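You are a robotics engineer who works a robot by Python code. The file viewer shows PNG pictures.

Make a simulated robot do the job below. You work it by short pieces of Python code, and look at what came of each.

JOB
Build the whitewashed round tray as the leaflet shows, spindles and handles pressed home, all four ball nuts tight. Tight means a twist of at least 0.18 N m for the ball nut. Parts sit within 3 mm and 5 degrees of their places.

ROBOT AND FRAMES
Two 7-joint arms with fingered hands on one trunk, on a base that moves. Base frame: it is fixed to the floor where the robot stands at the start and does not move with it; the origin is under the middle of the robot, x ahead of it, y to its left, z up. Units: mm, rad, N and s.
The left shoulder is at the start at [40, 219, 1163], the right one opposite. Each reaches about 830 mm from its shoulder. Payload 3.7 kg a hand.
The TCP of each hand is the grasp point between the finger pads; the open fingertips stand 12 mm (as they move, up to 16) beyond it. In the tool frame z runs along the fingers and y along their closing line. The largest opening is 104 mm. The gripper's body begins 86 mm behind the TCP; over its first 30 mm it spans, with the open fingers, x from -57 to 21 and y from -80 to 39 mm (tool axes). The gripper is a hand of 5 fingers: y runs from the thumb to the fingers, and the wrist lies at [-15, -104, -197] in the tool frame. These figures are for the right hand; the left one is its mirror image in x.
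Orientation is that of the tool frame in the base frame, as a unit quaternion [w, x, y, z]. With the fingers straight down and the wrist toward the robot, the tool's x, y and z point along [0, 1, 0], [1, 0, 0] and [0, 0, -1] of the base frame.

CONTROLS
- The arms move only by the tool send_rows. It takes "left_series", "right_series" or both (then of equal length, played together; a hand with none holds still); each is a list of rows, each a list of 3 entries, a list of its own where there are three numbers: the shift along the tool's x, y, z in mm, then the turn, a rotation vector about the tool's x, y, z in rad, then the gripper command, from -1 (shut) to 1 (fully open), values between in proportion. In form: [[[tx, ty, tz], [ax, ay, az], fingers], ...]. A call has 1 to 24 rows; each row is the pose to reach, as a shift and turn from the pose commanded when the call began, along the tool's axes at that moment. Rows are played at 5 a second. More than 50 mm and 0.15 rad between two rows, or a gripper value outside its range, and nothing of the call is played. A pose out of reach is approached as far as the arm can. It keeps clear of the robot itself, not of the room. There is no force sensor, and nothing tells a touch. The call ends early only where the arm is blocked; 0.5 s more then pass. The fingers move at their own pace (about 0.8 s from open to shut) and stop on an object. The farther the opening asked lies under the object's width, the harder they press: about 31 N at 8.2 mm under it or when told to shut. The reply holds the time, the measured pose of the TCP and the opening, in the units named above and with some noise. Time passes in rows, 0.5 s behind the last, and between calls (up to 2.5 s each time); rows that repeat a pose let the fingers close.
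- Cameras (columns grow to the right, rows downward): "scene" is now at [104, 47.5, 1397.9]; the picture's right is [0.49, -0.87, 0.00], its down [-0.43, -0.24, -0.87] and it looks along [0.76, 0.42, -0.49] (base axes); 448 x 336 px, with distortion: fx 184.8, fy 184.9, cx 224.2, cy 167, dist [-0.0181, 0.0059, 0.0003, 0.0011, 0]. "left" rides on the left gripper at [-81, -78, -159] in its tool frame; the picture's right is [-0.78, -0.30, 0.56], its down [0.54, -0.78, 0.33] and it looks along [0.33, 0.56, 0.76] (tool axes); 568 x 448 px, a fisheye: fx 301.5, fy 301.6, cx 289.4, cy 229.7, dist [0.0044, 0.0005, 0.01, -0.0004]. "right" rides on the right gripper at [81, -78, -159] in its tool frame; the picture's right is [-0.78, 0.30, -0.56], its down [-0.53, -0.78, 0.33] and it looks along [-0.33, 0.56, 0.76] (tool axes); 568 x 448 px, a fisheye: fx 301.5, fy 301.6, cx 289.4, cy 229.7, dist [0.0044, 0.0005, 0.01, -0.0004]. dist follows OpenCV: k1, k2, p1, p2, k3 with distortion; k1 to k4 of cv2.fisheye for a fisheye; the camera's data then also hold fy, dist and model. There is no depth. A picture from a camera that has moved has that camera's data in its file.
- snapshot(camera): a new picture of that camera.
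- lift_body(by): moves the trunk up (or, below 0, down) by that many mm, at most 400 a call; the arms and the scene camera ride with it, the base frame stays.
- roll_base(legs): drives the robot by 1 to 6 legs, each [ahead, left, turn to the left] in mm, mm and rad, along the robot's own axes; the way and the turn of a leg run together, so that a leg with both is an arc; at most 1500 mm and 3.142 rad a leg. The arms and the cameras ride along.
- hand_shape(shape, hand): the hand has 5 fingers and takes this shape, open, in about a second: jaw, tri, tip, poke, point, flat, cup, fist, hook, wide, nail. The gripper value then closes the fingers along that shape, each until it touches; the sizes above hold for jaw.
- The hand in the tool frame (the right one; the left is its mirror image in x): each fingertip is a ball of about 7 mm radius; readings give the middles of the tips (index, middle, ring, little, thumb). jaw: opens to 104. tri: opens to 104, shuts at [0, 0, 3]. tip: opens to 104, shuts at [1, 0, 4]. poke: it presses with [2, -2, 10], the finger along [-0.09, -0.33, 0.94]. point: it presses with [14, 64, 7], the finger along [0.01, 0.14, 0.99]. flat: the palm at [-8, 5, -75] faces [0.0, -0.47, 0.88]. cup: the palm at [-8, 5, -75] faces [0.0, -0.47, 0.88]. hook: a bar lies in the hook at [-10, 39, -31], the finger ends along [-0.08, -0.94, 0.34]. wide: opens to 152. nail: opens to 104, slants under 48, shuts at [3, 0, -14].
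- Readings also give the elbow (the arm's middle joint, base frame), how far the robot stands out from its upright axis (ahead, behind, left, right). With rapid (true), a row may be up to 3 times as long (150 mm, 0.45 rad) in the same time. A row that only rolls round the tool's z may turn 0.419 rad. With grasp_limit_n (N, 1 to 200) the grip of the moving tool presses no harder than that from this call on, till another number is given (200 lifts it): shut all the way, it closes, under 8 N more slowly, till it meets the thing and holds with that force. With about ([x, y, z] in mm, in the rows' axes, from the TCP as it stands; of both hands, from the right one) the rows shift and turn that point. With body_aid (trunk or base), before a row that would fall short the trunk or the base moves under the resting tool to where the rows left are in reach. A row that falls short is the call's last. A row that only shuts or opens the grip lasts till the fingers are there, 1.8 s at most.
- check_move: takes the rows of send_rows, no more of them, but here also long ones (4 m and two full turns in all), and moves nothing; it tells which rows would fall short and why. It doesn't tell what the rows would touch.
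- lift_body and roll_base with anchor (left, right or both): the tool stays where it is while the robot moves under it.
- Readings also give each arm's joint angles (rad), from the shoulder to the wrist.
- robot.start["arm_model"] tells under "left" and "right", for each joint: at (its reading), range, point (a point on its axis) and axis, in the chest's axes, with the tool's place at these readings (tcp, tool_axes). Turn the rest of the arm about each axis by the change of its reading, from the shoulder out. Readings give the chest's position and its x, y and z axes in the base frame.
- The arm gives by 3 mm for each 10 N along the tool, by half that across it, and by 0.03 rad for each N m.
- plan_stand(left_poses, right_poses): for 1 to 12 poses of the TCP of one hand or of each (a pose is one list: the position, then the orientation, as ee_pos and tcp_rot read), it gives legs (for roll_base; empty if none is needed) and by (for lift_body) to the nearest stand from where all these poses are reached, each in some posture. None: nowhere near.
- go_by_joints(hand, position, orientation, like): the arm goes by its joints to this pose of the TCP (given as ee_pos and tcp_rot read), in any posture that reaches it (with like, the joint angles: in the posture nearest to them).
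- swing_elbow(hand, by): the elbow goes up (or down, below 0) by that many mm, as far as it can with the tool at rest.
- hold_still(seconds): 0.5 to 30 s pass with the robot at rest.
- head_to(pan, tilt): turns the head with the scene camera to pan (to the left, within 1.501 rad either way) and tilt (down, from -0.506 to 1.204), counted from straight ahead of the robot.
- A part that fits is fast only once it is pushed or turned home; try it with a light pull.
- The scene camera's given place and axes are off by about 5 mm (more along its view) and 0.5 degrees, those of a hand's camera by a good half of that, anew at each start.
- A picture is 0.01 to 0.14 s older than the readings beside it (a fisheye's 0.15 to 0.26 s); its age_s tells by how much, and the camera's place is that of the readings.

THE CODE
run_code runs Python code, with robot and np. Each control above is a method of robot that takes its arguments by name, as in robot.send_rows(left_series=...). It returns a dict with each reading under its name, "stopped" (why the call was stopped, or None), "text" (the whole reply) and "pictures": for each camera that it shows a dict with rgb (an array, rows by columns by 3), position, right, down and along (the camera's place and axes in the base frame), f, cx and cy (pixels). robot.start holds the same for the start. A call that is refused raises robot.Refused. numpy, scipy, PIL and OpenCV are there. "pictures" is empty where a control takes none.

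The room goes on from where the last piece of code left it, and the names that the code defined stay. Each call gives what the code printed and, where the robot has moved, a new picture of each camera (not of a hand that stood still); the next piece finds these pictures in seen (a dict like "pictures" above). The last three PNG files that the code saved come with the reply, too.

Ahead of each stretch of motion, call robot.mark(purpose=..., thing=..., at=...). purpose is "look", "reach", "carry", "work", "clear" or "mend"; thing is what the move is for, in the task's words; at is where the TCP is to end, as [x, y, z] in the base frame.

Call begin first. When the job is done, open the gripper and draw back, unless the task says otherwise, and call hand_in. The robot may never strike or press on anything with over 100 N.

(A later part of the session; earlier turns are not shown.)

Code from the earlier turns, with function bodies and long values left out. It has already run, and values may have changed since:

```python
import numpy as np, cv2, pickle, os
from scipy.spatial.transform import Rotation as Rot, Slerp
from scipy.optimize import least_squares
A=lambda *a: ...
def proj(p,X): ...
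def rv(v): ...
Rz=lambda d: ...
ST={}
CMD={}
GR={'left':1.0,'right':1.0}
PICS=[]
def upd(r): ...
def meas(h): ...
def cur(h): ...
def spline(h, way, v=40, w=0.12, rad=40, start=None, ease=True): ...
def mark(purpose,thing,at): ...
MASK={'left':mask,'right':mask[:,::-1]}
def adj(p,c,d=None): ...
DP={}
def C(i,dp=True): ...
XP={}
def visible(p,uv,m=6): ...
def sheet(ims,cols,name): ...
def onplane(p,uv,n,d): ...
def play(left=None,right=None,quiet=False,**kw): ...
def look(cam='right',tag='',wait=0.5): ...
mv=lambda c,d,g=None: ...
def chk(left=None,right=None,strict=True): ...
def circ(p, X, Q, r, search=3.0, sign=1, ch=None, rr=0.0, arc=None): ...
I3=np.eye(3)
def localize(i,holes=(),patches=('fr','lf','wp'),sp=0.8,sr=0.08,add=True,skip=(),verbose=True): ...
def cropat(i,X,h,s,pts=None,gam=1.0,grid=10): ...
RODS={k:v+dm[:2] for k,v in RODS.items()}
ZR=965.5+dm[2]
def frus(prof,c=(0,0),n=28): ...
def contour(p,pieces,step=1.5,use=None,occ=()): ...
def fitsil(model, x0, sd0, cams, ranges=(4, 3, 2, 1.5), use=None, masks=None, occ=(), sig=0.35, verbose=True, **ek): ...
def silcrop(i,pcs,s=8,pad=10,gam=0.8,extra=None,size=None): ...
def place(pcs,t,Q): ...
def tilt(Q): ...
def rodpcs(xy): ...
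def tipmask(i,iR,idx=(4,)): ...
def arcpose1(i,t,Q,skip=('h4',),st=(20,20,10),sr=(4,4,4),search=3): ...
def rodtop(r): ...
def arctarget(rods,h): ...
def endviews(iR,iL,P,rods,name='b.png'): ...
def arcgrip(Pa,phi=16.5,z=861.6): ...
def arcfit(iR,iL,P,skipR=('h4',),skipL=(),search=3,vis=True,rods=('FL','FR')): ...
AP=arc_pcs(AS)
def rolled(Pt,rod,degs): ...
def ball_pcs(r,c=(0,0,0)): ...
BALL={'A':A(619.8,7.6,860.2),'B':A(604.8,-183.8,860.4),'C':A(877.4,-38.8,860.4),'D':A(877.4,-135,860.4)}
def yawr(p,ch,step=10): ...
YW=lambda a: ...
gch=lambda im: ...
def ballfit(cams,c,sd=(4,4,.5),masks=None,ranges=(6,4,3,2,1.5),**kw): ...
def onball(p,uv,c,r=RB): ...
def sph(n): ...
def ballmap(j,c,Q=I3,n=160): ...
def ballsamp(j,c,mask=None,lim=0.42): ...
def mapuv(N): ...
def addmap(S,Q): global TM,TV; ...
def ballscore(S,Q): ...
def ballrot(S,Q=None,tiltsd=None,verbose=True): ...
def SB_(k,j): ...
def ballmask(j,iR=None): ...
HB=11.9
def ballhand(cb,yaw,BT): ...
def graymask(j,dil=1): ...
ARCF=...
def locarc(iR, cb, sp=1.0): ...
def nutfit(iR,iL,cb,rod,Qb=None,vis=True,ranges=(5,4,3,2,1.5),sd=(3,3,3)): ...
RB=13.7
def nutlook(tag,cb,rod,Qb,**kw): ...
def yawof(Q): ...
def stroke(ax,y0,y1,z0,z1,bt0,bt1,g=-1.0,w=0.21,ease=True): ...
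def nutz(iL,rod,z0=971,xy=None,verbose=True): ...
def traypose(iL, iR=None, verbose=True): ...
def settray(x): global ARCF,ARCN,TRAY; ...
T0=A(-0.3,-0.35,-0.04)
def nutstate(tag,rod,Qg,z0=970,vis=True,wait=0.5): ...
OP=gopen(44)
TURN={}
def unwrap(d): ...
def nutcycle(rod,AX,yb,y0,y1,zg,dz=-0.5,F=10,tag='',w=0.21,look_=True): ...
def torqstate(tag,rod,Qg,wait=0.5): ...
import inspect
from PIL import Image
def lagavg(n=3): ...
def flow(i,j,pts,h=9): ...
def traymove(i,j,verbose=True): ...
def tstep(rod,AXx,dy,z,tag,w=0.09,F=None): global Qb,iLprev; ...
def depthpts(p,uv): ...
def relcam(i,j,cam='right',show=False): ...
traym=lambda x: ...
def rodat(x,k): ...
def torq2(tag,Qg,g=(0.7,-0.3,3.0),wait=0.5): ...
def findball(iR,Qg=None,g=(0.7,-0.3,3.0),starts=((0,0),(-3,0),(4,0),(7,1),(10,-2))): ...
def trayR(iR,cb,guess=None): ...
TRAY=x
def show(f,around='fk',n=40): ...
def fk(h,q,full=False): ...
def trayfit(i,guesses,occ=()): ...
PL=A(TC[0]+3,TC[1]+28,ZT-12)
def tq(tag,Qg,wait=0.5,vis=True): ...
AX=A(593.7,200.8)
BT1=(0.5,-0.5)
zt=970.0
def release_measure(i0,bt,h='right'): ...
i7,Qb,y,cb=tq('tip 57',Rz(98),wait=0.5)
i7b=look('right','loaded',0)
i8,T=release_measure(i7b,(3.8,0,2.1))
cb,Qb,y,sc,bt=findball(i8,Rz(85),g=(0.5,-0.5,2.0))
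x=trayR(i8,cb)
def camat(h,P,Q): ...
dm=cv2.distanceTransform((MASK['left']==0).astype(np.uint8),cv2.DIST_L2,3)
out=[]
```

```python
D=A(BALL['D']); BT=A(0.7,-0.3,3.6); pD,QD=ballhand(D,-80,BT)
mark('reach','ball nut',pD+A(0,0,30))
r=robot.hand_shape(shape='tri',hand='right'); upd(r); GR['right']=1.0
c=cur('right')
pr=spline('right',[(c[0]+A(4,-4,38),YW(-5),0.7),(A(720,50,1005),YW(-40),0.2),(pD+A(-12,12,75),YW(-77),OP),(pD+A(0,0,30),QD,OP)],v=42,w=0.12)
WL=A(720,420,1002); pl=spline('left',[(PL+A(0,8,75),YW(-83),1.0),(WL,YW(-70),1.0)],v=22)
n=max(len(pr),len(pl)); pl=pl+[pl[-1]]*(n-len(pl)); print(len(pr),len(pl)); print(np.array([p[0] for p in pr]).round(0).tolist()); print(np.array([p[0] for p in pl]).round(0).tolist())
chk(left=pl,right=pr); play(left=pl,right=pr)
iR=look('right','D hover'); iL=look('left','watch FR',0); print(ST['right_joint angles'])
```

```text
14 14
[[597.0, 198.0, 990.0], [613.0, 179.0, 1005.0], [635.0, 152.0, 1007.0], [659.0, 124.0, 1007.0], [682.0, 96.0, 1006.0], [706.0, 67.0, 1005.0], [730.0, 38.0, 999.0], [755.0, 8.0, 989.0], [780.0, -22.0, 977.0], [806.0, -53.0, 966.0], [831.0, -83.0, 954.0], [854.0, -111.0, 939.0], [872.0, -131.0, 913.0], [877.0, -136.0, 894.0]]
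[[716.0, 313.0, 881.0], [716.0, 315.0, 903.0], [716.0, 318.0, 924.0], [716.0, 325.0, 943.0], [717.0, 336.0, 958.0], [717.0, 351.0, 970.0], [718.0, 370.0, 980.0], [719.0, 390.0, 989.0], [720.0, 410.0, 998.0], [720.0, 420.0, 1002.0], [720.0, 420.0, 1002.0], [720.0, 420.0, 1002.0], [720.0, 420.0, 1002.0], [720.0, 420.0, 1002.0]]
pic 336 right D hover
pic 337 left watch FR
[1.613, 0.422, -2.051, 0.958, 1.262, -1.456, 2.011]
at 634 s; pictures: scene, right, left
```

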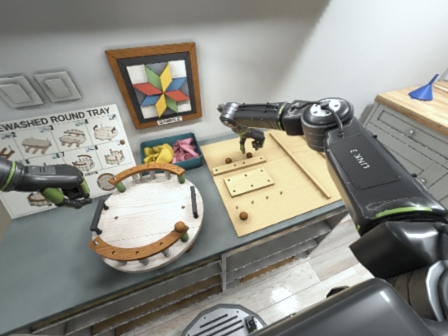

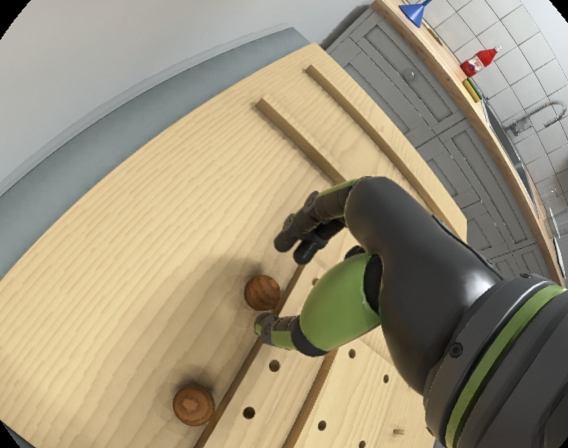

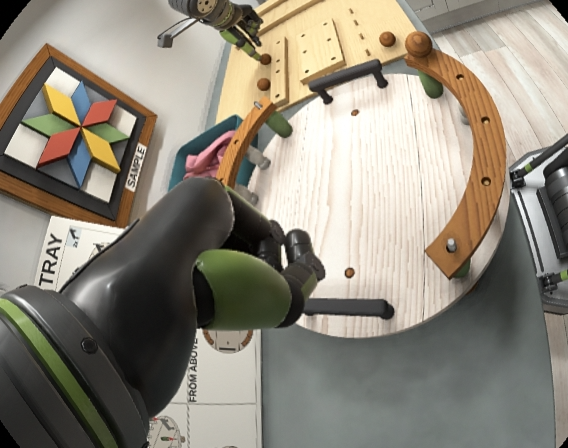

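```python
print([k for k in XP if k[:2] not in ('lf','wp','fr')])
hs=[k for k in XP if k[:2] not in ('lf','wp','fr') and XP[k][1]<60 and XP[k][2]<870]
localize(iR,hs,patches=(),add=False)
t,Q=PICS[iR]['tcp']; d=DP.get(iR,np.zeros(6))
cb=ballfit([C(iR)],D,sd=(3,3,.2),masks=[tipmask(iR,iR,(4,))]); cc=ballfit([C(iR)],A(BALL['C']),sd=(3,3,.2))
Qb,yD=ballrot(ballsamp(iR,cb),Rz(-95),tiltsd=2)
print('D',cb,'C',cc,'tcp',t,d,'cmd',CMD['right'][0],'in tool',Q.T@(cb-t-d[:3]))
silcrop(iR,ball_pcs(RB,cb),size=600,pad=40,gam=0.7).save('a.png')
```

```text
['g4', 'mRn', 'rodNR', 'mR', 'bNR', 'n2', 'n1', 'x1', 'g2', 'bB', 'x4', 'mL', 'mLf', 'mLn', 'c4', 'bFR', 'a3', 'n5', 'n4', 'pegR', 'a4', 'a2', 'a1', 'bFL', 'rodFL', 'c2', 'pegL', 'x2', 'bA', 'f1', 'g3', 'n3', 'c1', 'bNL', 'f2', 'c3', 'x3', 'f3', 'rodNL', 'a5', 'g1', 'rodFR', 'f4', 'f5', 'mL2', 'mR2', 'mLf2', 'mLn2', 'mRn2', 'mRf2', 'tL', 'tR', 'tLf', 'tLn', 'tRn', 'tRf', 'F1', 'F2', 'F3', 'F4', 'F5', 'N2', 'N3', 'N4']
no features
fit [ 876.44 -135.67  860.19] sd [0.11 0.13 0.2 ] n [69] med 0.17
fit [875.86 -38.41 860.14] sd [0.1  0.08 0.2 ] n [69] med 0.18
ball yaw -96.0 tilt [-0.67  0.33] score 0.87 n 2909
D [ 876.44 -135.67  860.19] C [875.86 -38.41 860.14] tcp [ 878.91 -135.26  893.4 ] [0. 0. 0. 0. 0. 0.] cmd [ 876.86 -135.72  893.7 ] in tool [-2.5  -0.02 33.21]
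at 634 s; pictures: a.png
```

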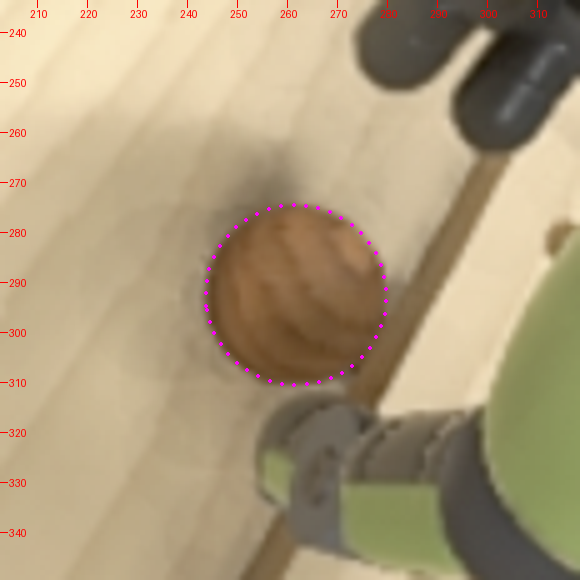

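```python
print(cur('right')[0], meas('right')[0])
pD2=pD+A(-2.3,-0.2,0); mark('reach','ball nut',pD2)
play(right=[(pD2+A(0.5,0,19),QD,OP),(pD2+A(0,0,7),QD,OP),(pD2,QD,OP)])
iR=look('right','D down'); t,Q=PICS[iR]['tcp']
cb=ballfit([C(iR)],D,sd=(3,3,.2),masks=[tipmask(iR,iR,(4,))]); print('D',cb,'tcp',t,'in tool',Q.T@(cb-t))
silcrop(iR,ball_pcs(RB,cb),size=600,pad=40,gam=0.7).save('a.png')
```

```text
[ 876.86 -135.72  893.7 ] [ 878.91 -135.26  893.4 ]
pic 338 right D down
fit [ 876.6  -133.91  860.13] sd [0.11 0.14 0.19] n [75] med 0.22
D [ 876.6  -133.91  860.13] tcp [ 875.87 -134.52  863.8 ] in tool [ 0.82 -0.47  3.67]
at 636 s; pictures: scene, right, a.png
```

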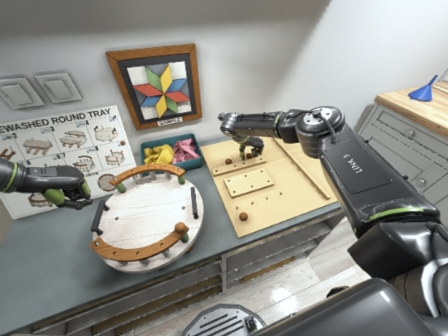

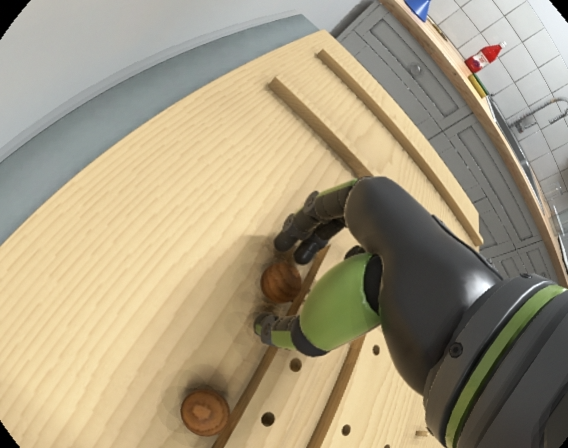

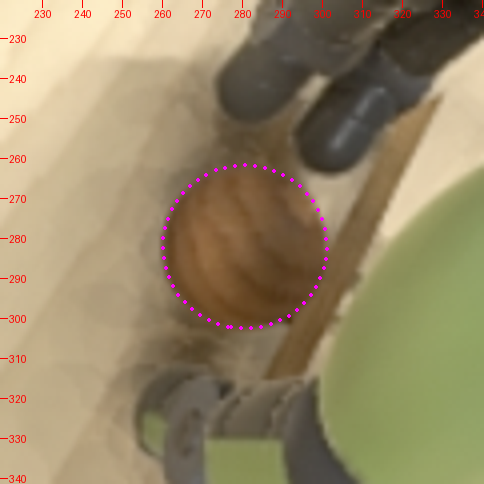

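```python
ROD='FR'; c=cur('right'); play(right=[(c[0],c[1],-1.0)],grasp_limit_n=10,quiet=True); print(ST['right_opening'],np.array(ST['right_fingertips'])[[0,1,4]].tolist())
pF,QF=ballhand(A(*RODS['FR'],ZR+HB+6),115,BT); mark('carry','ball nut',pF)
def carry(P,yaws,v=30,w=0.14):
    # smooth way through the points P with the yaw running evenly
    from scipy.interpolate import PchipInterpolator as PI
    P=np.array(P); s=np.r_[0,np.cumsum(np.linalg.norm(np.diff(P,axis=0),axis=1))]; f=PI(s,P)
    n=int(max(s[-1]/v,abs(np.radians(yaws[1]-yaws[0]))/w))+2; wt=np.ones(n); wt[[0,-1]]=.5; u=np.cumsum(wt)/wt.sum()
    return [(f(x*s[-1]),YW(yaws[0]+(yaws[1]-yaws[0])*x),-1.0) for x in u]
p0=c[0]+A(0,0,18); pr=[(c[0]+A(0,0,7),QD,-1.0),(p0,QD,-1.0)]+carry([p0,p0+A(-6,12,45),A(835,10,990),A(806,130,1002),pF+A(0,-3,8),pF],(-80,115))
print(len(pr),np.array([p[0] for p in pr])[::3].round(0).tolist()); chk(right=pr); play(right=pr); print(ST['right_joint angles'],ST['right_opening'])
def nutlook2(tag,cb,rod,Qb,settr=False,**kw):
    iR=look('right',tag); iL=look('left','',0); localize(iL,[],patches=('lf','wp'),add=False,verbose=False); localize(iR,[],patches=('lf','wp'),add=False,verbose=False)
    print('dp',DP.get(iR),DP.get(iL),PICS[iR]['tips'][[0,1,4]].tolist(),ST['right_opening']); return iR,iL
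iR,iL=nutlook2('D above FR',None,'FR',None)
```

```text
18.4 [[9.1, 15.6, 5.2], [-9.0, 16.7, 4.1], [0.2, -18.5, 2.7]]
28 [[875.0, -136.0, 871.0], [872.0, -132.0, 905.0], [865.0, -115.0, 938.0], [856.0, -80.0, 962.0], [846.0, -35.0, 979.0], [835.0, 10.0, 990.0], [824.0, 51.0, 996.0], [813.0, 95.0, 1001.0], [805.0, 138.0, 1002.0], [801.0, 168.0, 988.0]]
[1.576, 0.202, -1.574, 0.819, 2.217, -1.466, -1.429] 18.9
pic 339 right D above FR
pic 340 left 
no features
dp None [-0.94 -0.84 -0.5   0.01  0.02 -0.11] [[9.8, 16.5, 3.8], [-8.7, 15.7, 4.0], [0.2, -18.5, 2.7]] 18.9
at 645 s; pictures: scene, right
```

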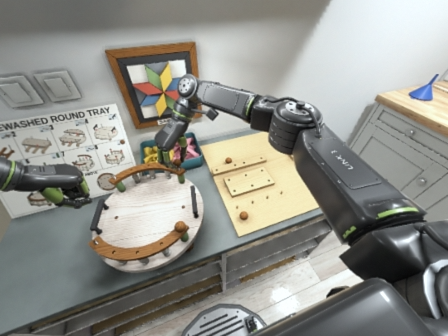

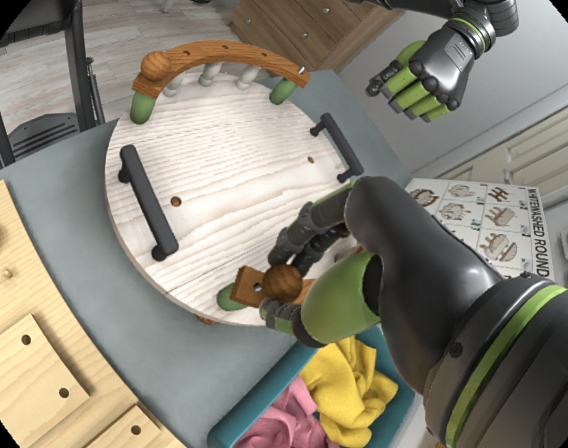

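```python
def locarc6(i,occ,verbose=True):
    p=C(i); cam=PICS[i]['cam']; pcs=[v for v in traym(TRAY) if visible(p,proj(p,v.mean(0)),10) and (v.mean(0)-p['position'])@p['along']>30]
    m=graymask(i,2)|(MASK[cam] if cam=='right' else 0); t=PICS[i]['tcp'][0]; m=m.astype(np.uint8)
    mod=lambda x:[(v-t)@rv(np.radians(x[3:])).T+t+x[:3] for v in pcs]
    x,sd=fitsil(mod,np.zeros(6),[1.5,1.5,.8,.12,.12,.3],[p],ranges=(4,3,2,1.5),masks=[m],occ=occ,minG=5,verbose=False)
    R=rv(np.radians(x[3:])).T; pos=R@(p['position']-t-x[:3])+t
    DP[i]=DP.get(i,np.zeros(6))+np.r_[pos-p['position'],-x[3:]]
    if verbose: print('locarc6',i,x,sd)
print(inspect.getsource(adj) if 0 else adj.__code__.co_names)
xl=trayfit(iL,[TRAY]); print('tray left',xl-T0,TRAY)
cb=A(*RODS['FR'],ZR+HB+6); occ=ball_pcs(RB+1,cb)
locarc6(iR,occ); locarc6(iL,occ); locarc6(iR,occ); locarc6(iL,occ)
cb=ballfit([C(iR),C(iL)],cb,sd=(3,3,3),masks=[tipmask(iR,iR,(4,)),graymask(iL,1)],ranges=(5,4,3,2,1.5))
Qb,yD=ballrot(ballsamp(iR,cb),Rz(-96+195),tiltsd=8); t,Q=PICS[iR]['tcp']
print('centre',cb,'err',cb-A(*RODS['FR'],ZR+HB))
sheet([silcrop(j,ball_pcs(RB,cb)+rodpcs(RODS['FR'])[1:],size=760,pad=22,gam=0.7,extra=contour(C(j),place(AP,*ARCF),step=4)[:,4:6]) for j in (iR,iL)],2,'a.png')
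```

```text
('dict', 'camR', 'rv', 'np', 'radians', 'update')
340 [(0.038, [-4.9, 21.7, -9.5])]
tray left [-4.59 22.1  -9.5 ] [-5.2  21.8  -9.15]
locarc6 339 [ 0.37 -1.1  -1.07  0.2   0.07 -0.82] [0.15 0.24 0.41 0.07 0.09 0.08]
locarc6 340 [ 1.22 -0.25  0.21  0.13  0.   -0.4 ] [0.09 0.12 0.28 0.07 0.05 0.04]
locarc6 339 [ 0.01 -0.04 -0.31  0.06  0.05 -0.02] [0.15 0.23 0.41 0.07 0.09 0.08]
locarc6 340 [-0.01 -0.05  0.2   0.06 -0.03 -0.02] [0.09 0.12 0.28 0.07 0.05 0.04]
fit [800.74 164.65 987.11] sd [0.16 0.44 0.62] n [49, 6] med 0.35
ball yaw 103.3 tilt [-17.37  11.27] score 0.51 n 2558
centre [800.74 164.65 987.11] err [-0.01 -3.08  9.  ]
at 645 s; pictures: a.png
```

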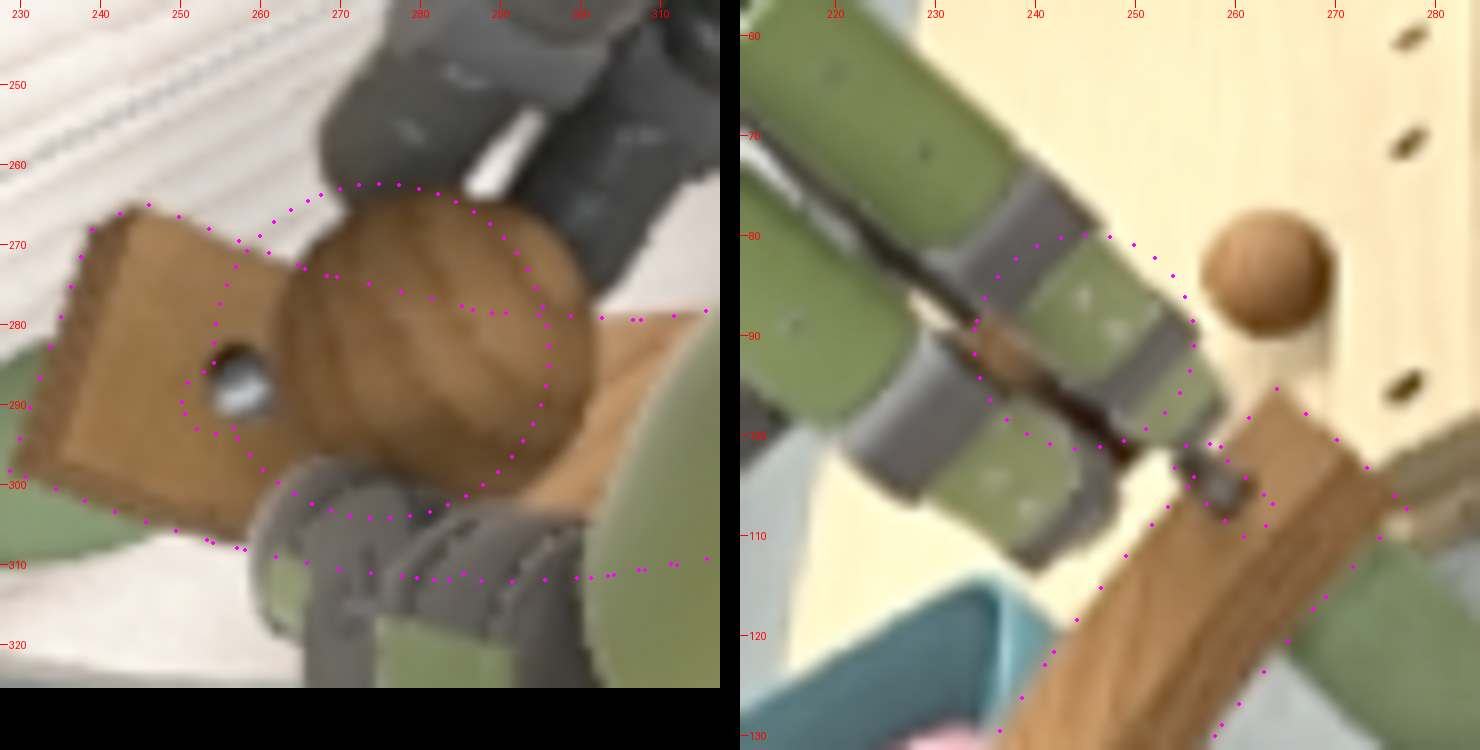

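```python
def camtcp(i):
    # place of the TCP that goes with the corrected camera
    p=C(i); p0=dict(p); d=DP.pop(i,None); q=C(i); t,Q=PICS[i]['tcp']
    if d is not None: DP[i]=d
    Rq=np.array([q['right'],q['down'],q['along']]).T; Rp=np.array([p['right'],p['down'],p['along']]).T; R=Rp@Rq.T
    return p['position']+R@(t-q['position']),R@Q
def heldball(iR,Qg,zt=3.6,g=(0.3,-0.3)):
    t,Q=camtcp(iR); cb=ballfit([C(iR)],t+Q@A(*g,zt),sd=(2,2,.3),masks=[tipmask(iR,iR,(4,))],ranges=(3,2,1.5),verbose=False)
    cf=ballfit([C(iR)],cb,sd=(9,9,9),masks=[tipmask(iR,iR,(4,))],ranges=(1.5,1.5),verbose=False)
    Qb,y=ballrot(ballsamp(iR,cb),Qg,tiltsd=8); print('ball',cb,'in tool',Q.T@(cb-t),'free',Q.T@(cf-t),'tcp',t,'cmd',CMD['right'][0]); return cb,Qb,y,Q.T@(cb-t)
cb,Qb,yD,bt=heldball(iR,Rz(99))
h=circ(C(iR),A(*RODS['FR'],956.3),I3,3.5,2.5,rr=1); print(h and {k:h[k] for k in ('uv','score','res')}); 
if h: print('hole',onplane(C(iR),h['uv'],A(0,0,1.),956.3),RODS['FR'])
print('err',cb-A(*RODS['FR'],ZR+HB))
th=np.linspace(0,6.283,24); ring=proj(C(iR),np.stack([RODS['FR'][0]+3.5*np.cos(th),RODS['FR'][1]+3.5*np.sin(th),956.3+0*th],1))
r1=fitsil(lambda x:rodtop(x)[:1],RODS['FR'],[1.5,1.5],[C(iL)],ranges=(2,1.5),minG=4)
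silcrop(iR,ball_pcs(RB,cb),size=900,pad=22,gam=0.7,extra=np.r_[ring,contour(C(iR),place(AP,*ARCF),step=4)[:,4:6]]).save('a.png')
```

```text
ball yaw 102.9 tilt [-16.7  11.8] score 0.52 n 2601
ball [801.27 167.02 983.63] in tool [ 0.52 -1.27  3.54] free [ 2.08 -3.17  0.18] tcp [801.18 168.39 987.17] cmd [801.26 168.3  987.71]
{'uv': array([256.65, 285.1 ]), 'score': 0.2207886129617691, 'res': 0.2115121658579731}
hole [798.7  169.85 956.3 ] [800.75 167.73]
err [ 0.51 -0.71  5.52]
fit [800.31 169.2 ] sd [0.5  0.76] n [16] med 0.30
at 645 s; pictures: a.png
```

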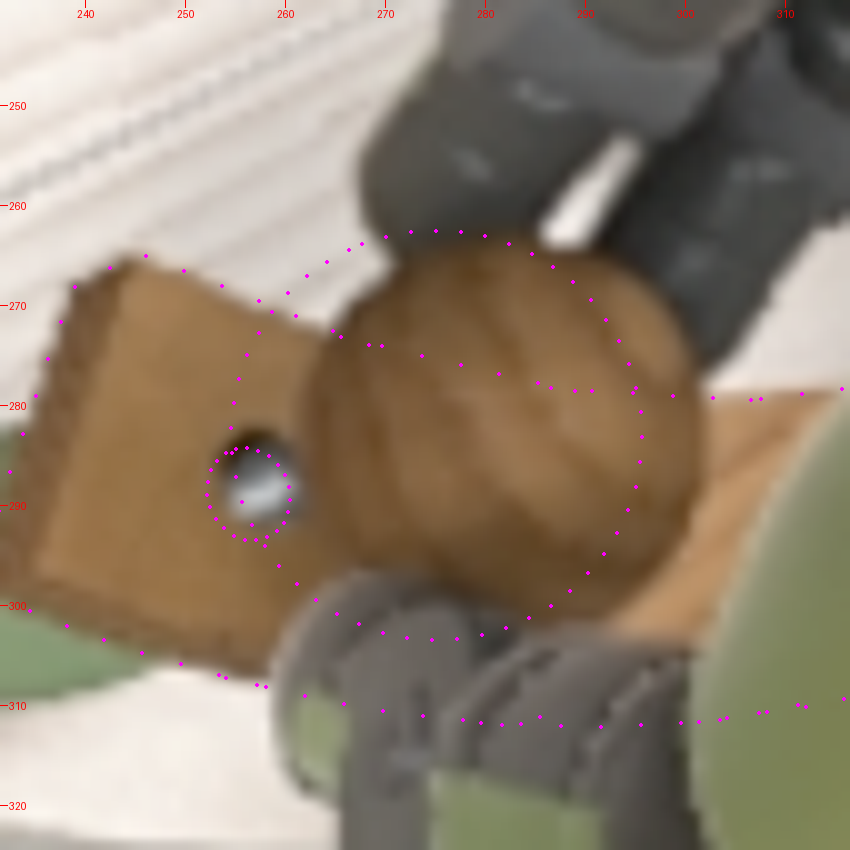

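```python
def Craw(i):
    d=DP.pop(i,None); q=C(i)
    if d is not None: DP[i]=d
    return q
MNT={}
for h in ('right','left'):
    L=[];Rs=[]
    for p in PICS[100:]:
        if p['cam']!=h: continue
        q=Craw(p['id']); t,Q=p['tcp']; L.append(Q.T@(q['position']-t)); Rs.append(Q.T@np.array([q['right'],q['down'],q['along']]).T)
    L=np.array(L); m=np.median(L,0); k=np.linalg.norm(L-m,axis=1)<4; MNT[h]=(L[k].mean(0),Rot.from_matrix(np.array(Rs)[k]).mean().as_matrix()); print(h,len(L),k.sum(),MNT[h][0],L[k].std(0))
def camtcp(i):
    p=C(i); m,Rm=MNT[PICS[i]['cam']]; Q=np.array([p['right'],p['down'],p['along']]).T@Rm.T; Q=Rot.from_matrix(Q).as_matrix(); return p['position']-Q@m,Q
t,Q=camtcp(338); cb=ballfit([C(338)],D,sd=(3,3,.2),masks=[tipmask(338,338,(4,))],verbose=False); print('at pick',Q.T@(cb-t),t)
def tipmask2(i,idx=(4,)):
    t,Q=camtcp(i); m=np.zeros((448,568),np.uint8); p=C(i)
    for k in idx:
        th=t+Q@PICS[i]['tips'][k]
        for s in np.linspace(0,30,10):
            X=th+Q@A(0,(-0.4 if k==4 else 0.5)*s,-s); u=proj(p,X); r=(9.0 if k==4 else 7.5)*p['f']/np.linalg.norm(X-p['position']); cv2.circle(m,(int(round(u[0])),int(round(u[1]))),int(round(r+1)),1,-1)
    return m
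def heldball(iR,Qg,zt=3.6,starts=((0,0),(-2,0.5),(2,-0.5),(0,2),(0,-2)),tiltsd=8):
    t,Q=camtcp(iR); out=[]; sn=[]
    for g in starts:
        cb=ballfit([C(iR)],t+Q@A(*g,zt),sd=(2,2,.3),masks=[tipmask2(iR)],ranges=(3,2,1.5),verbose=False)
        if any(np.linalg.norm(cb-s)<0.5 for s in sn): continue
        sn.append(cb); S=ballsamp(iR,cb); Qb,y=ballrot(S,Qg,tiltsd=tiltsd,verbose=False); out.append((ballscore(S,Qb)-0.01*np.linalg.norm(tilt(Qb)),cb,Qb,y))
    sc,cb,Qb,y=max(out,key=lambda o:o[0]); print('ball',cb,'in tool',Q.T@(cb-t),'yaw %.1f'%y,'tilt',tilt(Qb),'score %.2f'%sc,'of',len(out),'tcp',t,'cmd',CMD['right'][0]); return cb,Qb,y,Q.T@(cb-t)
cb,Qb,yD,bt=heldball(iR,Rz(99)); print('err',cb-A(*RODS['FR'],ZR+HB))
def ringof(i,xy,r,z): th=np.linspace(0,6.283,24); return proj(C(i),np.stack([xy[0]+r*np.cos(th),xy[1]+r*np.sin(th),z+0*th],1))
sheet([silcrop(iR,ball_pcs(RB,cb),size=800,pad=16,gam=0.7,extra=np.r_[ringof(iR,RODS['FR'],4,956.3),contour(C(iR),rodtop(RODS['FR'])[:1],step=1.5)[:,4:6]]),silcrop(337,rodtop(RODS['FR'])[:1],size=800,pad=12,gam=0.7,extra=ringof(337,RODS['FR'],4,956.3))],2,'a.png')
```

```text
right 135 135 [  81.4   -81.78 -163.64] [0.99 1.01 0.92]
left 102 102 [ -77.65  -74.61 -157.45] [0.9  0.78 0.7 ]
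at pick [0.35 0.97 3.03] [ 876.08 -133.01  863.16]
ball [804.48 170.5  984.6 ] in tool [-1.15  0.83  3.54] yaw 98.8 tilt [-0.26 -0.87] score 0.74 of 2 tcp [803.82 169.27 988.14] cmd [801.26 168.3  987.71]
err [3.73 2.77 6.49]
at 645 s; pictures: a.png
```

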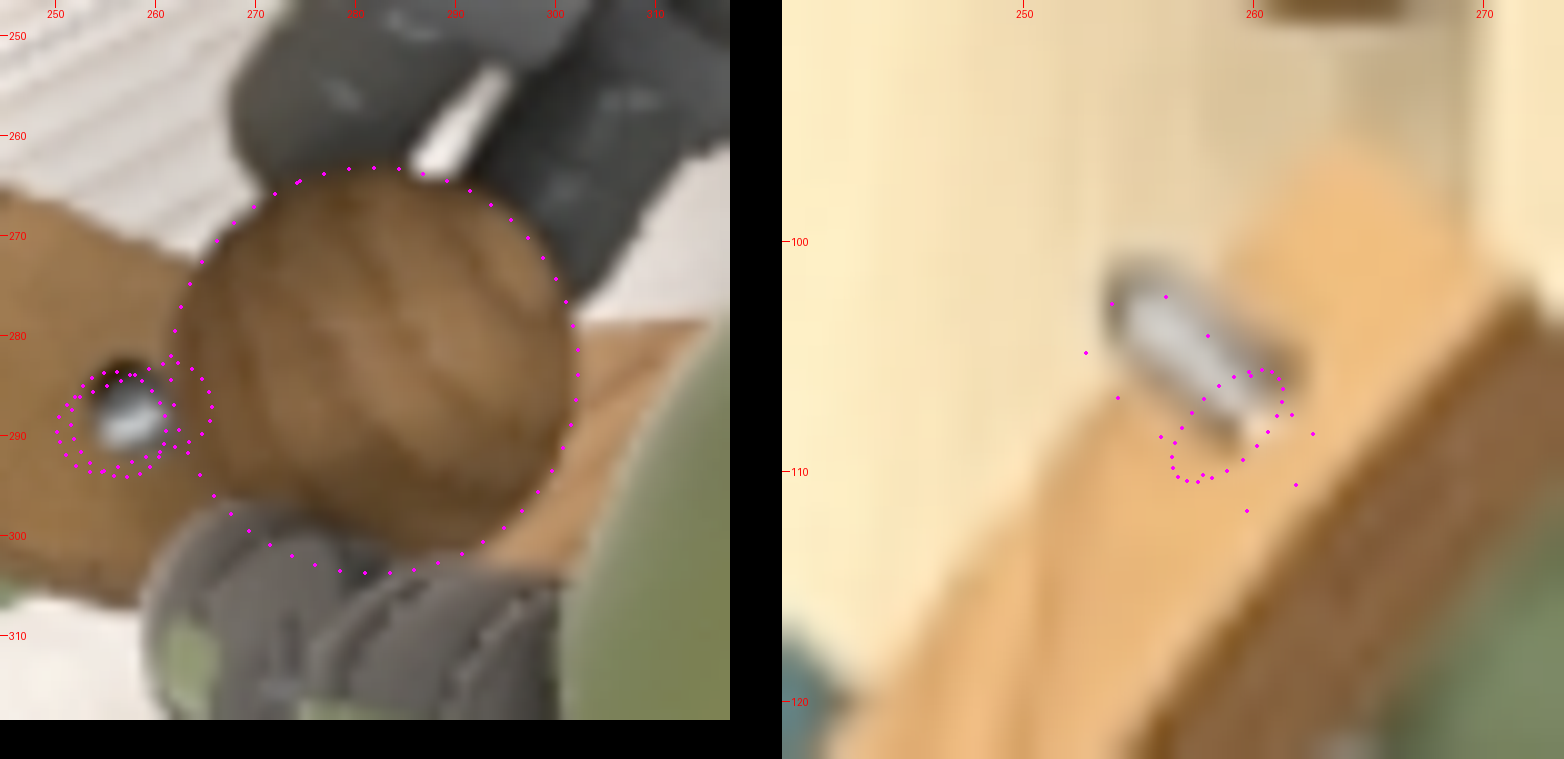

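```python
def holefit(i,xy,cb=None,z=956.3,show=True):
    p=C(i); s=8; h=9; g=(np.arange(2*h*s)-h*s+.5)/s; U,V=np.meshgrid(g,g,indexing='ij'); X=np.stack([xy[0]+U,xy[1]+V,z+0*U],-1).reshape(-1,3); u=proj(p,X).astype(np.float32).reshape(*U.shape,2)
    a=cv2.remap(p['rgb'],u[...,0],u[...,1],cv2.INTER_CUBIC).astype(float); w=a[...,0]-a[...,2]; ok=np.ones(U.shape,bool)
    if cb is not None:
        d=X-p['position']; d/=np.linalg.norm(d,axis=1)[:,None]; o=cb-p['position']; ok=(np.sqrt(o@o-(d@o)**2)>RB+0.9).reshape(U.shape)
    v=A(*xy,z)-p['position']; k=v[:2]/(-v[2])*(ZR-z)
    def mod(x):
        hole=np.hypot(U-x[0],V-x[1])-x[2]; t=np.clip(((U-x[3])*k[0]+(V-x[4])*k[1])/(k@k),0,1); rod=np.hypot(U-x[3]-t*k[0],V-x[4]-t*k[1])-3.0
        return 1/(1+np.exp(np.minimum(hole,rod)/0.4))
    ok&=np.hypot(U,V)<7.5; w0=np.median(w[ok&(np.hypot(U,V)>5.5)])
    f=lambda x:np.r_[((w0*(1-mod(x))+x[5]*mod(x)-w)/w0)[ok][::7]*3,(x[2]-3.5)/.3,(x[3]-x[0])/.4,(x[4]-x[1])/.4]
    r=least_squares(f,[0,0,3.5,0,0,0],loss='soft_l1'); x=r.x; print('hole',xy+x[:2],'r %.2f'%x[2],'rod',xy+x[3:5])
    im=np.clip((a/255)**0.7*255,0,255).astype(np.uint8); im[~ok]//=2; im=cv2.resize(im,None,fx=4,fy=4,interpolation=cv2.INTER_CUBIC)
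    for c,rr,col in ((x[:2],x[2],(255,0,255)),(x[3:5],3,(0,255,255))): cv2.circle(im,(int((c[1]+h)*s*4),int((c[0]+h)*s*4)),int(rr*s*4),col,1)
    return xy+x[3:5],Image.fromarray(im[::-1,::-1])
rr,im=holefit(iR,RODS['FR'],cb)
localize(337,[],patches=('lf','wp'),add=False,verbose=False); locarc6(337,()); locarc6(337,(),False)
r1=fitsil(lambda x:[frus([(3,957.5),(3,ZR-1),(2,ZR)],x,n=14)],RODS['FR'],[1.5,1.5],[C(337)],ranges=(2,1.5,1.5),minG=4,feat=gch) 
sheet([im,silcrop(337,[frus([(3,956.3),(3,ZR-1),(2,ZR)],r1[0],n=14)],size=600,pad=12,gam=0.9,extra=contour(C(337),place(AP,*ARCF),step=2)[:,4:6])],2,'a.png')
```

```text
hole [800.85 169.52] r 3.85 rod [801.11 169.45]
locarc6 337 [ 0.41 -0.15 -0.37  0.08 -0.07 -0.31] [0.09 0.14 0.29 0.07 0.05 0.05]
fit [800.31 167.26] sd [0.59 0.77] n [15] med 0.43
at 645 s; pictures: a.png
```

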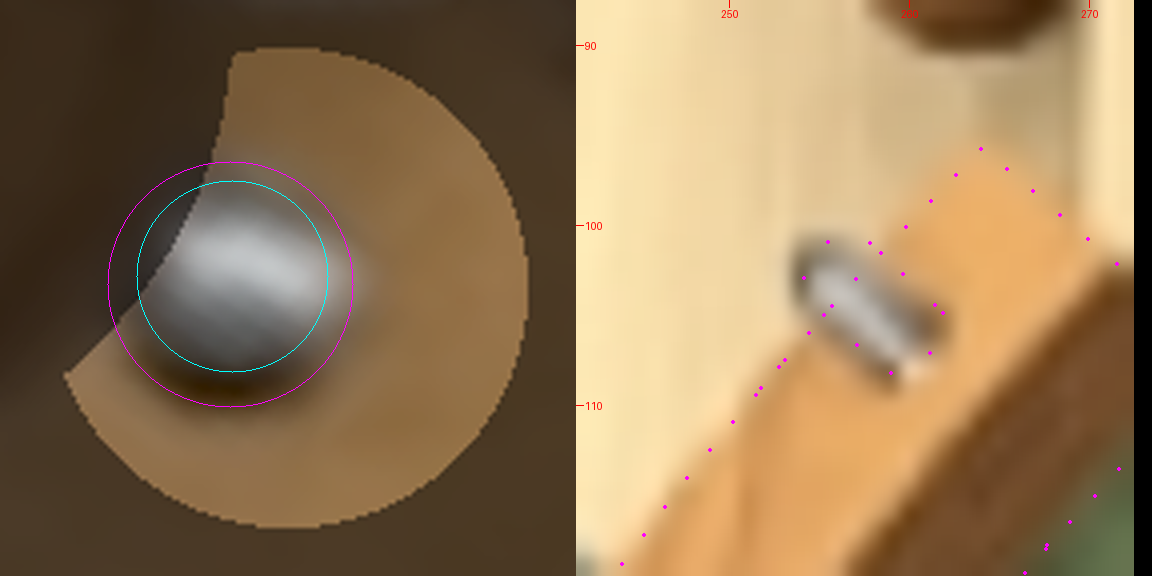

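```python
RT=A(801.2,169.4); i_ref=iR
c=cur('right'); p=c[0]+A(-3.1,-1.0,-4.3); mark('carry','ball nut',p); play(right=[(c[0]+A(-2.2,-0.7,-2),c[1],-1.0),(p,c[1],-1.0)])
def nutcheck(tag,Qg,zt=3.3,gz=None):
    iR=look('right',tag); t,Q=camtcp(iR); occ=ball_pcs(RB+1,t+Q@A(-1,0.8,zt)); DP[iR]=DP[i_ref].copy(); locarc6(iR,occ,False); t,Q=camtcp(iR); locarc6(iR,ball_pcs(RB+1,t+Q@A(-1,0.8,zt)),False)
    cb,Qb,y,bt=heldball(iR,Qg,zt); print('dp',DP[iR],'err',cb-A(*RT,ZR+HB),PICS[iR]['tips'][[0,1,4]].tolist())
    silcrop(iR,ball_pcs(RB,cb),size=700,pad=22,gam=0.7,extra=np.r_[ringof(iR,RT,3.8,956.3),contour(C(iR),traym(TRAY),step=4)[:,4:6]]).save('a.png')
    return iR,cb,Qb,y,bt
iR,cb,Qb,yD,bt=nutcheck('D at FR',Qb)
```

```text
pic 341 right D at FR
ball [800.8  168.63 981.91] in tool [-0.92  0.64  3.26] yaw 98.8 tilt [ 0.62 -1.31] score 0.73 of 2 tcp [800.24 167.67 985.17] cmd [798.16 167.3  983.41]
dp [ 0.41  2.03  1.78 -0.36 -0.32  0.58] err [-0.4  -0.77  3.8 ] [[9.8, 16.5, 3.8], [-8.7, 15.7, 4.0], [0.2, -18.5, 2.7]]
at 646 s; pictures: scene, right, a.png
```

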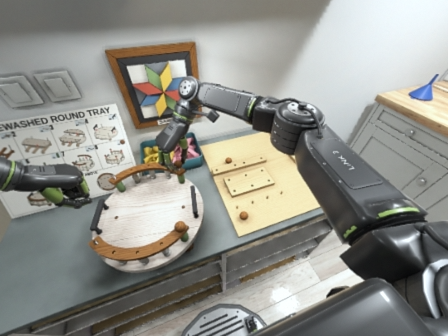

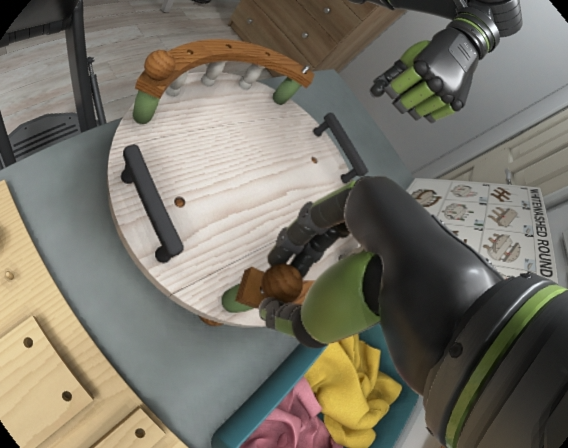

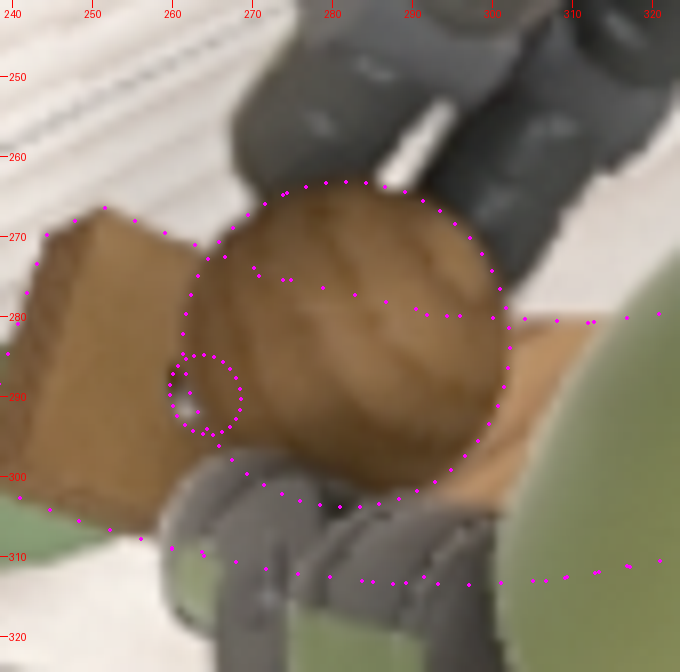

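```python
c=cur('right'); p=c[0]+A(0.3,0.5,0); mark('carry','ball nut',A(p[0],p[1],975))
play(right=[(A(p[0],p[1],z),c[1],-1.0) for z in (981.2,979,977,975)]); print(meas('right')[0]-CMD['right'][0])
iR,cb,Qb,yD,bt=nutcheck('D on FR',Qb)
```

```text
[ 1.61 -0.29 -1.2 ]
pic 342 right D on FR
ball [801.32 169.36 971.83] in tool [-0.63  0.38  3.3 ] yaw 98.1 tilt [ 1.45 -1.35] score 0.71 of 1 tcp [800.91 168.75 975.13] cmd [798.46 167.8  975.  ]
dp [ 1.45  1.32  1.38 -0.28 -0.24  0.82] err [ 0.12 -0.04 -6.28] [[9.4, 15.0, 4.0], [-8.9, 16.4, 2.2], [1.3, -20.4, 3.3]]
at 648 s; pictures: scene, right, a.png
```

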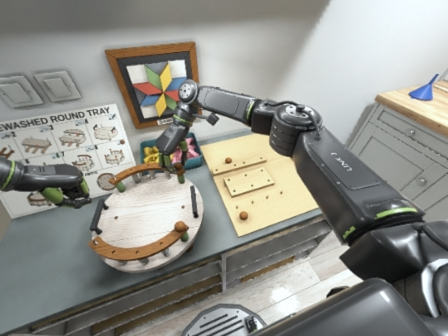

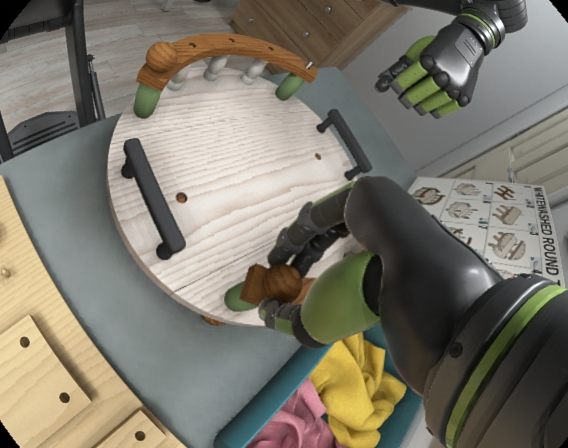

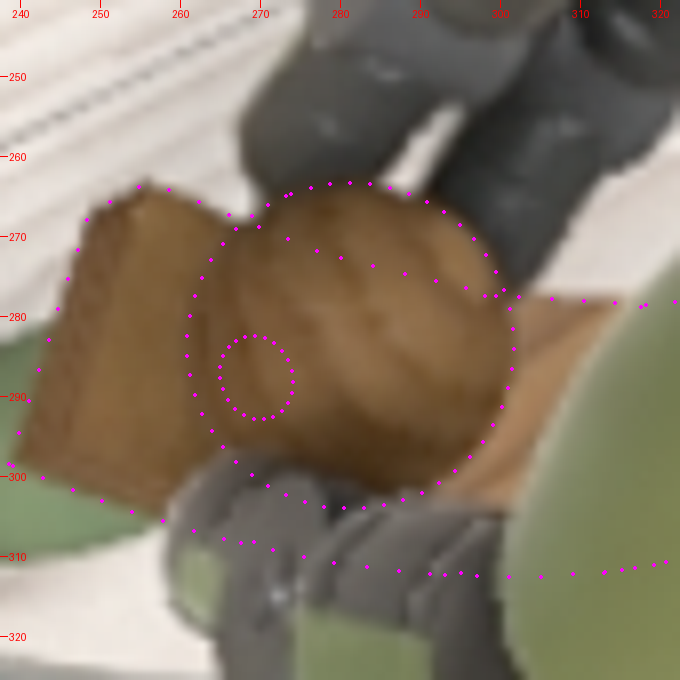

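```python
c=cur('right'); btD=(-0.6,0.4); AX=(c[0]+c[1]@A(*btD,0))[:2]; print(AX); y0=yD-TRAY[2]
p1=[(A(c[0][0],c[0][1],973.0),c[1],-1.0)]; p2=stroke(AX,115,-95,973.0,972.4,btD,btD,w=0.21); mark('work','ball nut',p2[-1][0])
chk(right=p1+p2); play(right=p1,quiet=True); play(right=p2); print(ST['right_joint angles'])
def nutst(tag,rod,Qg=None,z0=970,zt=3.3,useL=True):
    iR=look('right',tag); iL=look('left','',0); localize(iL,[],patches=('lf','wp'),add=False,verbose=False)
    x=trayfit(iL,[TRAY+TL0]); xt=x-TL0
    cb,Qb,y,bt=heldball(iR,Qg,zt,tiltsd=3)
    print('tray',xt,'tips',PICS[iR]['tips'][[0,1,4]].tolist(),PICS[iR]['open'])
    return iR,iL,xt,Qb,y,bt
localize(340,[],patches=('lf','wp'),add=False,verbose=False); TL0=trayfit(340,[TRAY])-TRAY; locarc6(340,ball_pcs(RB+1,A(*RT,985)),False)
iR,iL,xt,Qb,y,bt=nutst('D stroke 1','FR',Rz(yD-205)); TURN['FR']=-((yD-y)%360); print(TURN)
locarc6(iL,ball_pcs(RB+1,A(*RT,971)),False); z=nutz(iL,'FR',971,xy=RT)
sheet([cropat(iR,A(*RT,971),(50,45),7,gam=0.7),silcrop(iL,ball_pcs(RB,A(*RT,z)),size=630,pad=14,gam=0.8)],2,'a.png')
```

```text
[798.84 168.42]
[1.62, -0.195, -1.768, 0.74, 1.388, -2.004, 2.512]
340 [(0.038, [-4.9, 21.7, -9.5])]
pic 343 right D stroke 1
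pic 344 left 
344 [(0.038, [-4.4, 22.1, -9.3])]
ball [799.06 167.07 970.65] in tool [-1.55  1.98  3.24] yaw -109.3 tilt [-1.83  1.07] score 0.63 of 3 tcp [800.76 168.91 973.9 ] cmd [799.47 168.76 972.4 ]
tray [-4.7  22.16 -8.9 ] tips [[10.5, 15.4, 3.6], [-10.0, 16.5, 4.1], [0.5, -19.1, 2.8]] 18.1
{'NR': -1565, 'FR': np.float64(-207.49147695366526)}
pic 344 nut z 972.31 side -1.03 [0.52 0.61]
at 653 s; pictures: scene, right, a.png
```

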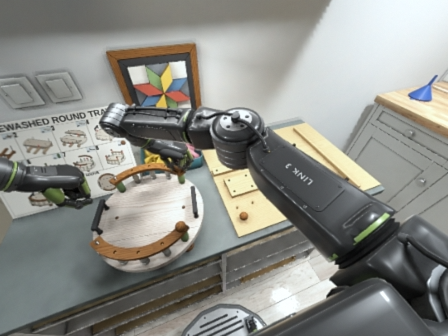

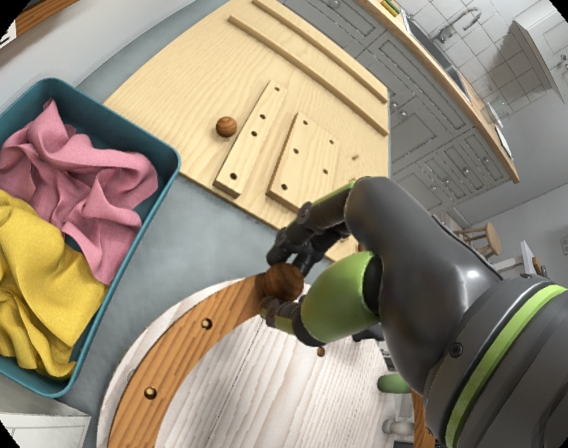

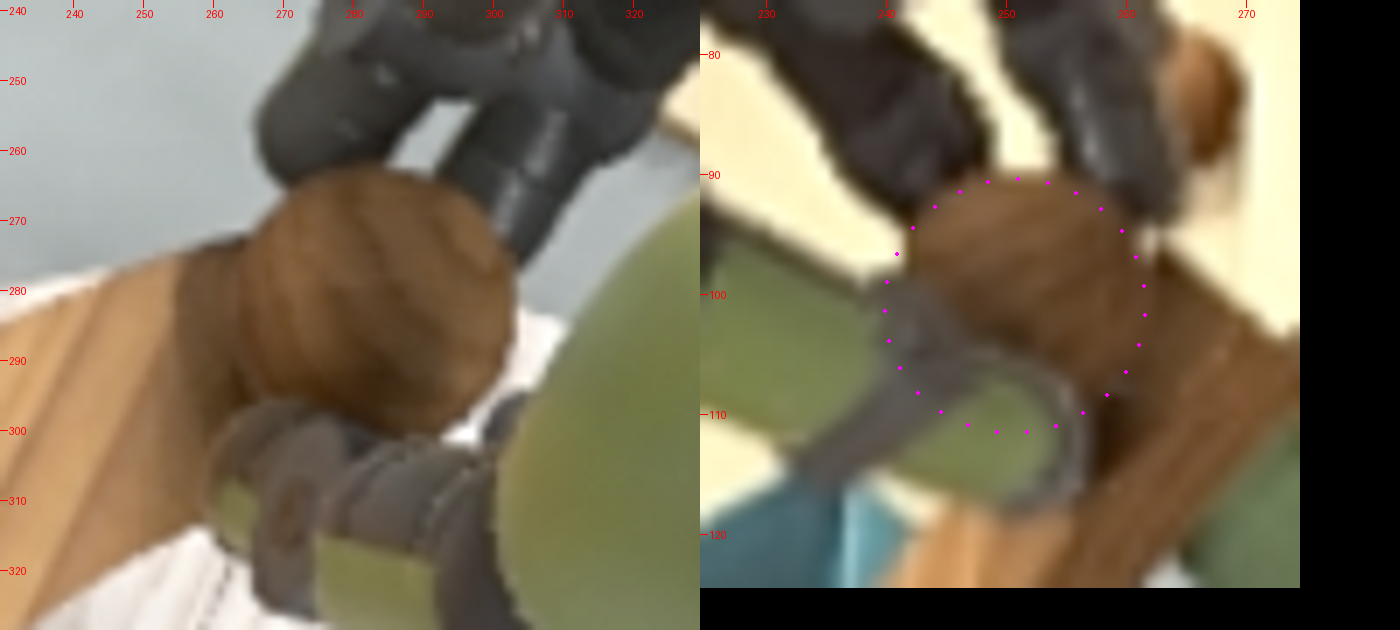

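```python
def cyc(rod,AX,bt,yprev,y0,y1,zg,dz=-0.6,F=10,tag='',w=0.21,RTx=None,vis=True):
    c=cur('right'); ya=yawof(c[1]); ya=ya+360 if ya<-150 else ya
    p1=stroke(AX,ya,y0,zg,zg,bt,bt,g=OP,w=0.37); p2=stroke(AX,y0,y1,zg,zg+dz,bt,bt,w=w); mark('work','ball nut',p2[-1][0])
    p0=(A(*AX,zg)-c[1]@A(*bt,0),c[1],OP); chk(right=[p0]+p1+p2)
    if c[2]<-0.9: play(right=[(c[0],c[1],OP)],quiet=True)
    play(right=[p0]+p1 if np.linalg.norm(p0[0]-c[0])>0.25 else p1,quiet=True)
    play(right=[(p1[-1][0],p1[-1][1],-1.0)],grasp_limit_n=F,quiet=True); print('closed',ST['right_opening'],np.array(ST['right_fingertips'])[[0,1,4]].tolist())
    play(right=p2,quiet=True)
    iR,iL,xt,Qb,y,b=nutst(tag,rod,Rz(yprev+(y1-y0)+3)); d=-((yprev-y+20)%360-20); TURN[rod]+=d; print('nut turned %.0f of %.0f, total %.0f'%(d,y1-y0,TURN[rod]))
    locarc6(iL,ball_pcs(RB+1,A(*RT,zg-3.5)),False); z=nutz(iL,rod,zg-3.5,xy=RT)
    if vis: sheet([cropat(iR,A(*RT,z),(50,45),6,gam=0.7),silcrop(iL,ball_pcs(RB,A(*RT,z)),size=540,pad=14,gam=0.8)],2,'a.png')
    return y,iR,iL
y,iR,iL=cyc('FR',AX,btD,y,115,-95,974.0,-0.8,tag='D stroke 2')
c=cur('right'); play(right=[mv(c,(0,0,1.5)),mv(c,(0,0,3))]); iL2=look('left','pull'); print('z err',meas('right')[0]-CMD['right'][0],'ball flow',flow(iL,iL2,[proj(C(iL),A(*RT,979))],4),'rail',flow(iL,iL2,[proj(C(iL),A(*RT,956)+A(-10,-8,0))],5))
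play(right=[c],quiet=True)
```

```text
closed 19.3 [[8.9, 15.9, 3.8], [-9.0, 16.8, 3.2], [0.1, -19.9, 2.8]]
pic 345 right D stroke 2
pic 346 left 
346 [(0.038, [-4.8, 21.8, -9.5])]
ball [799.72 167.6  969.36] in tool [-1.96  2.46  3.33] yaw 43.4 tilt [-1.09  0.24] score 0.62 of 4 tcp [801.89 169.88 972.7 ] cmd [799.47 168.76 973.2 ]
tray [-5.1  21.87 -9.1 ] tips [[8.8, 15.6, 4.0], [-8.1, 17.6, 3.4], [0.5, -17.9, 2.9]] 20.4
nut turned -207 of -210, total -415
pic 346 nut z 971.51 side -0.70 [0.43 0.6 ]
pic 347 left pull
z err [ 1.02 -0.99 -2.2 ] ball flow [[0.17 0.05]] rail [[-0.02 -0.39]]
at 667 s; pictures: scene, a.png
```

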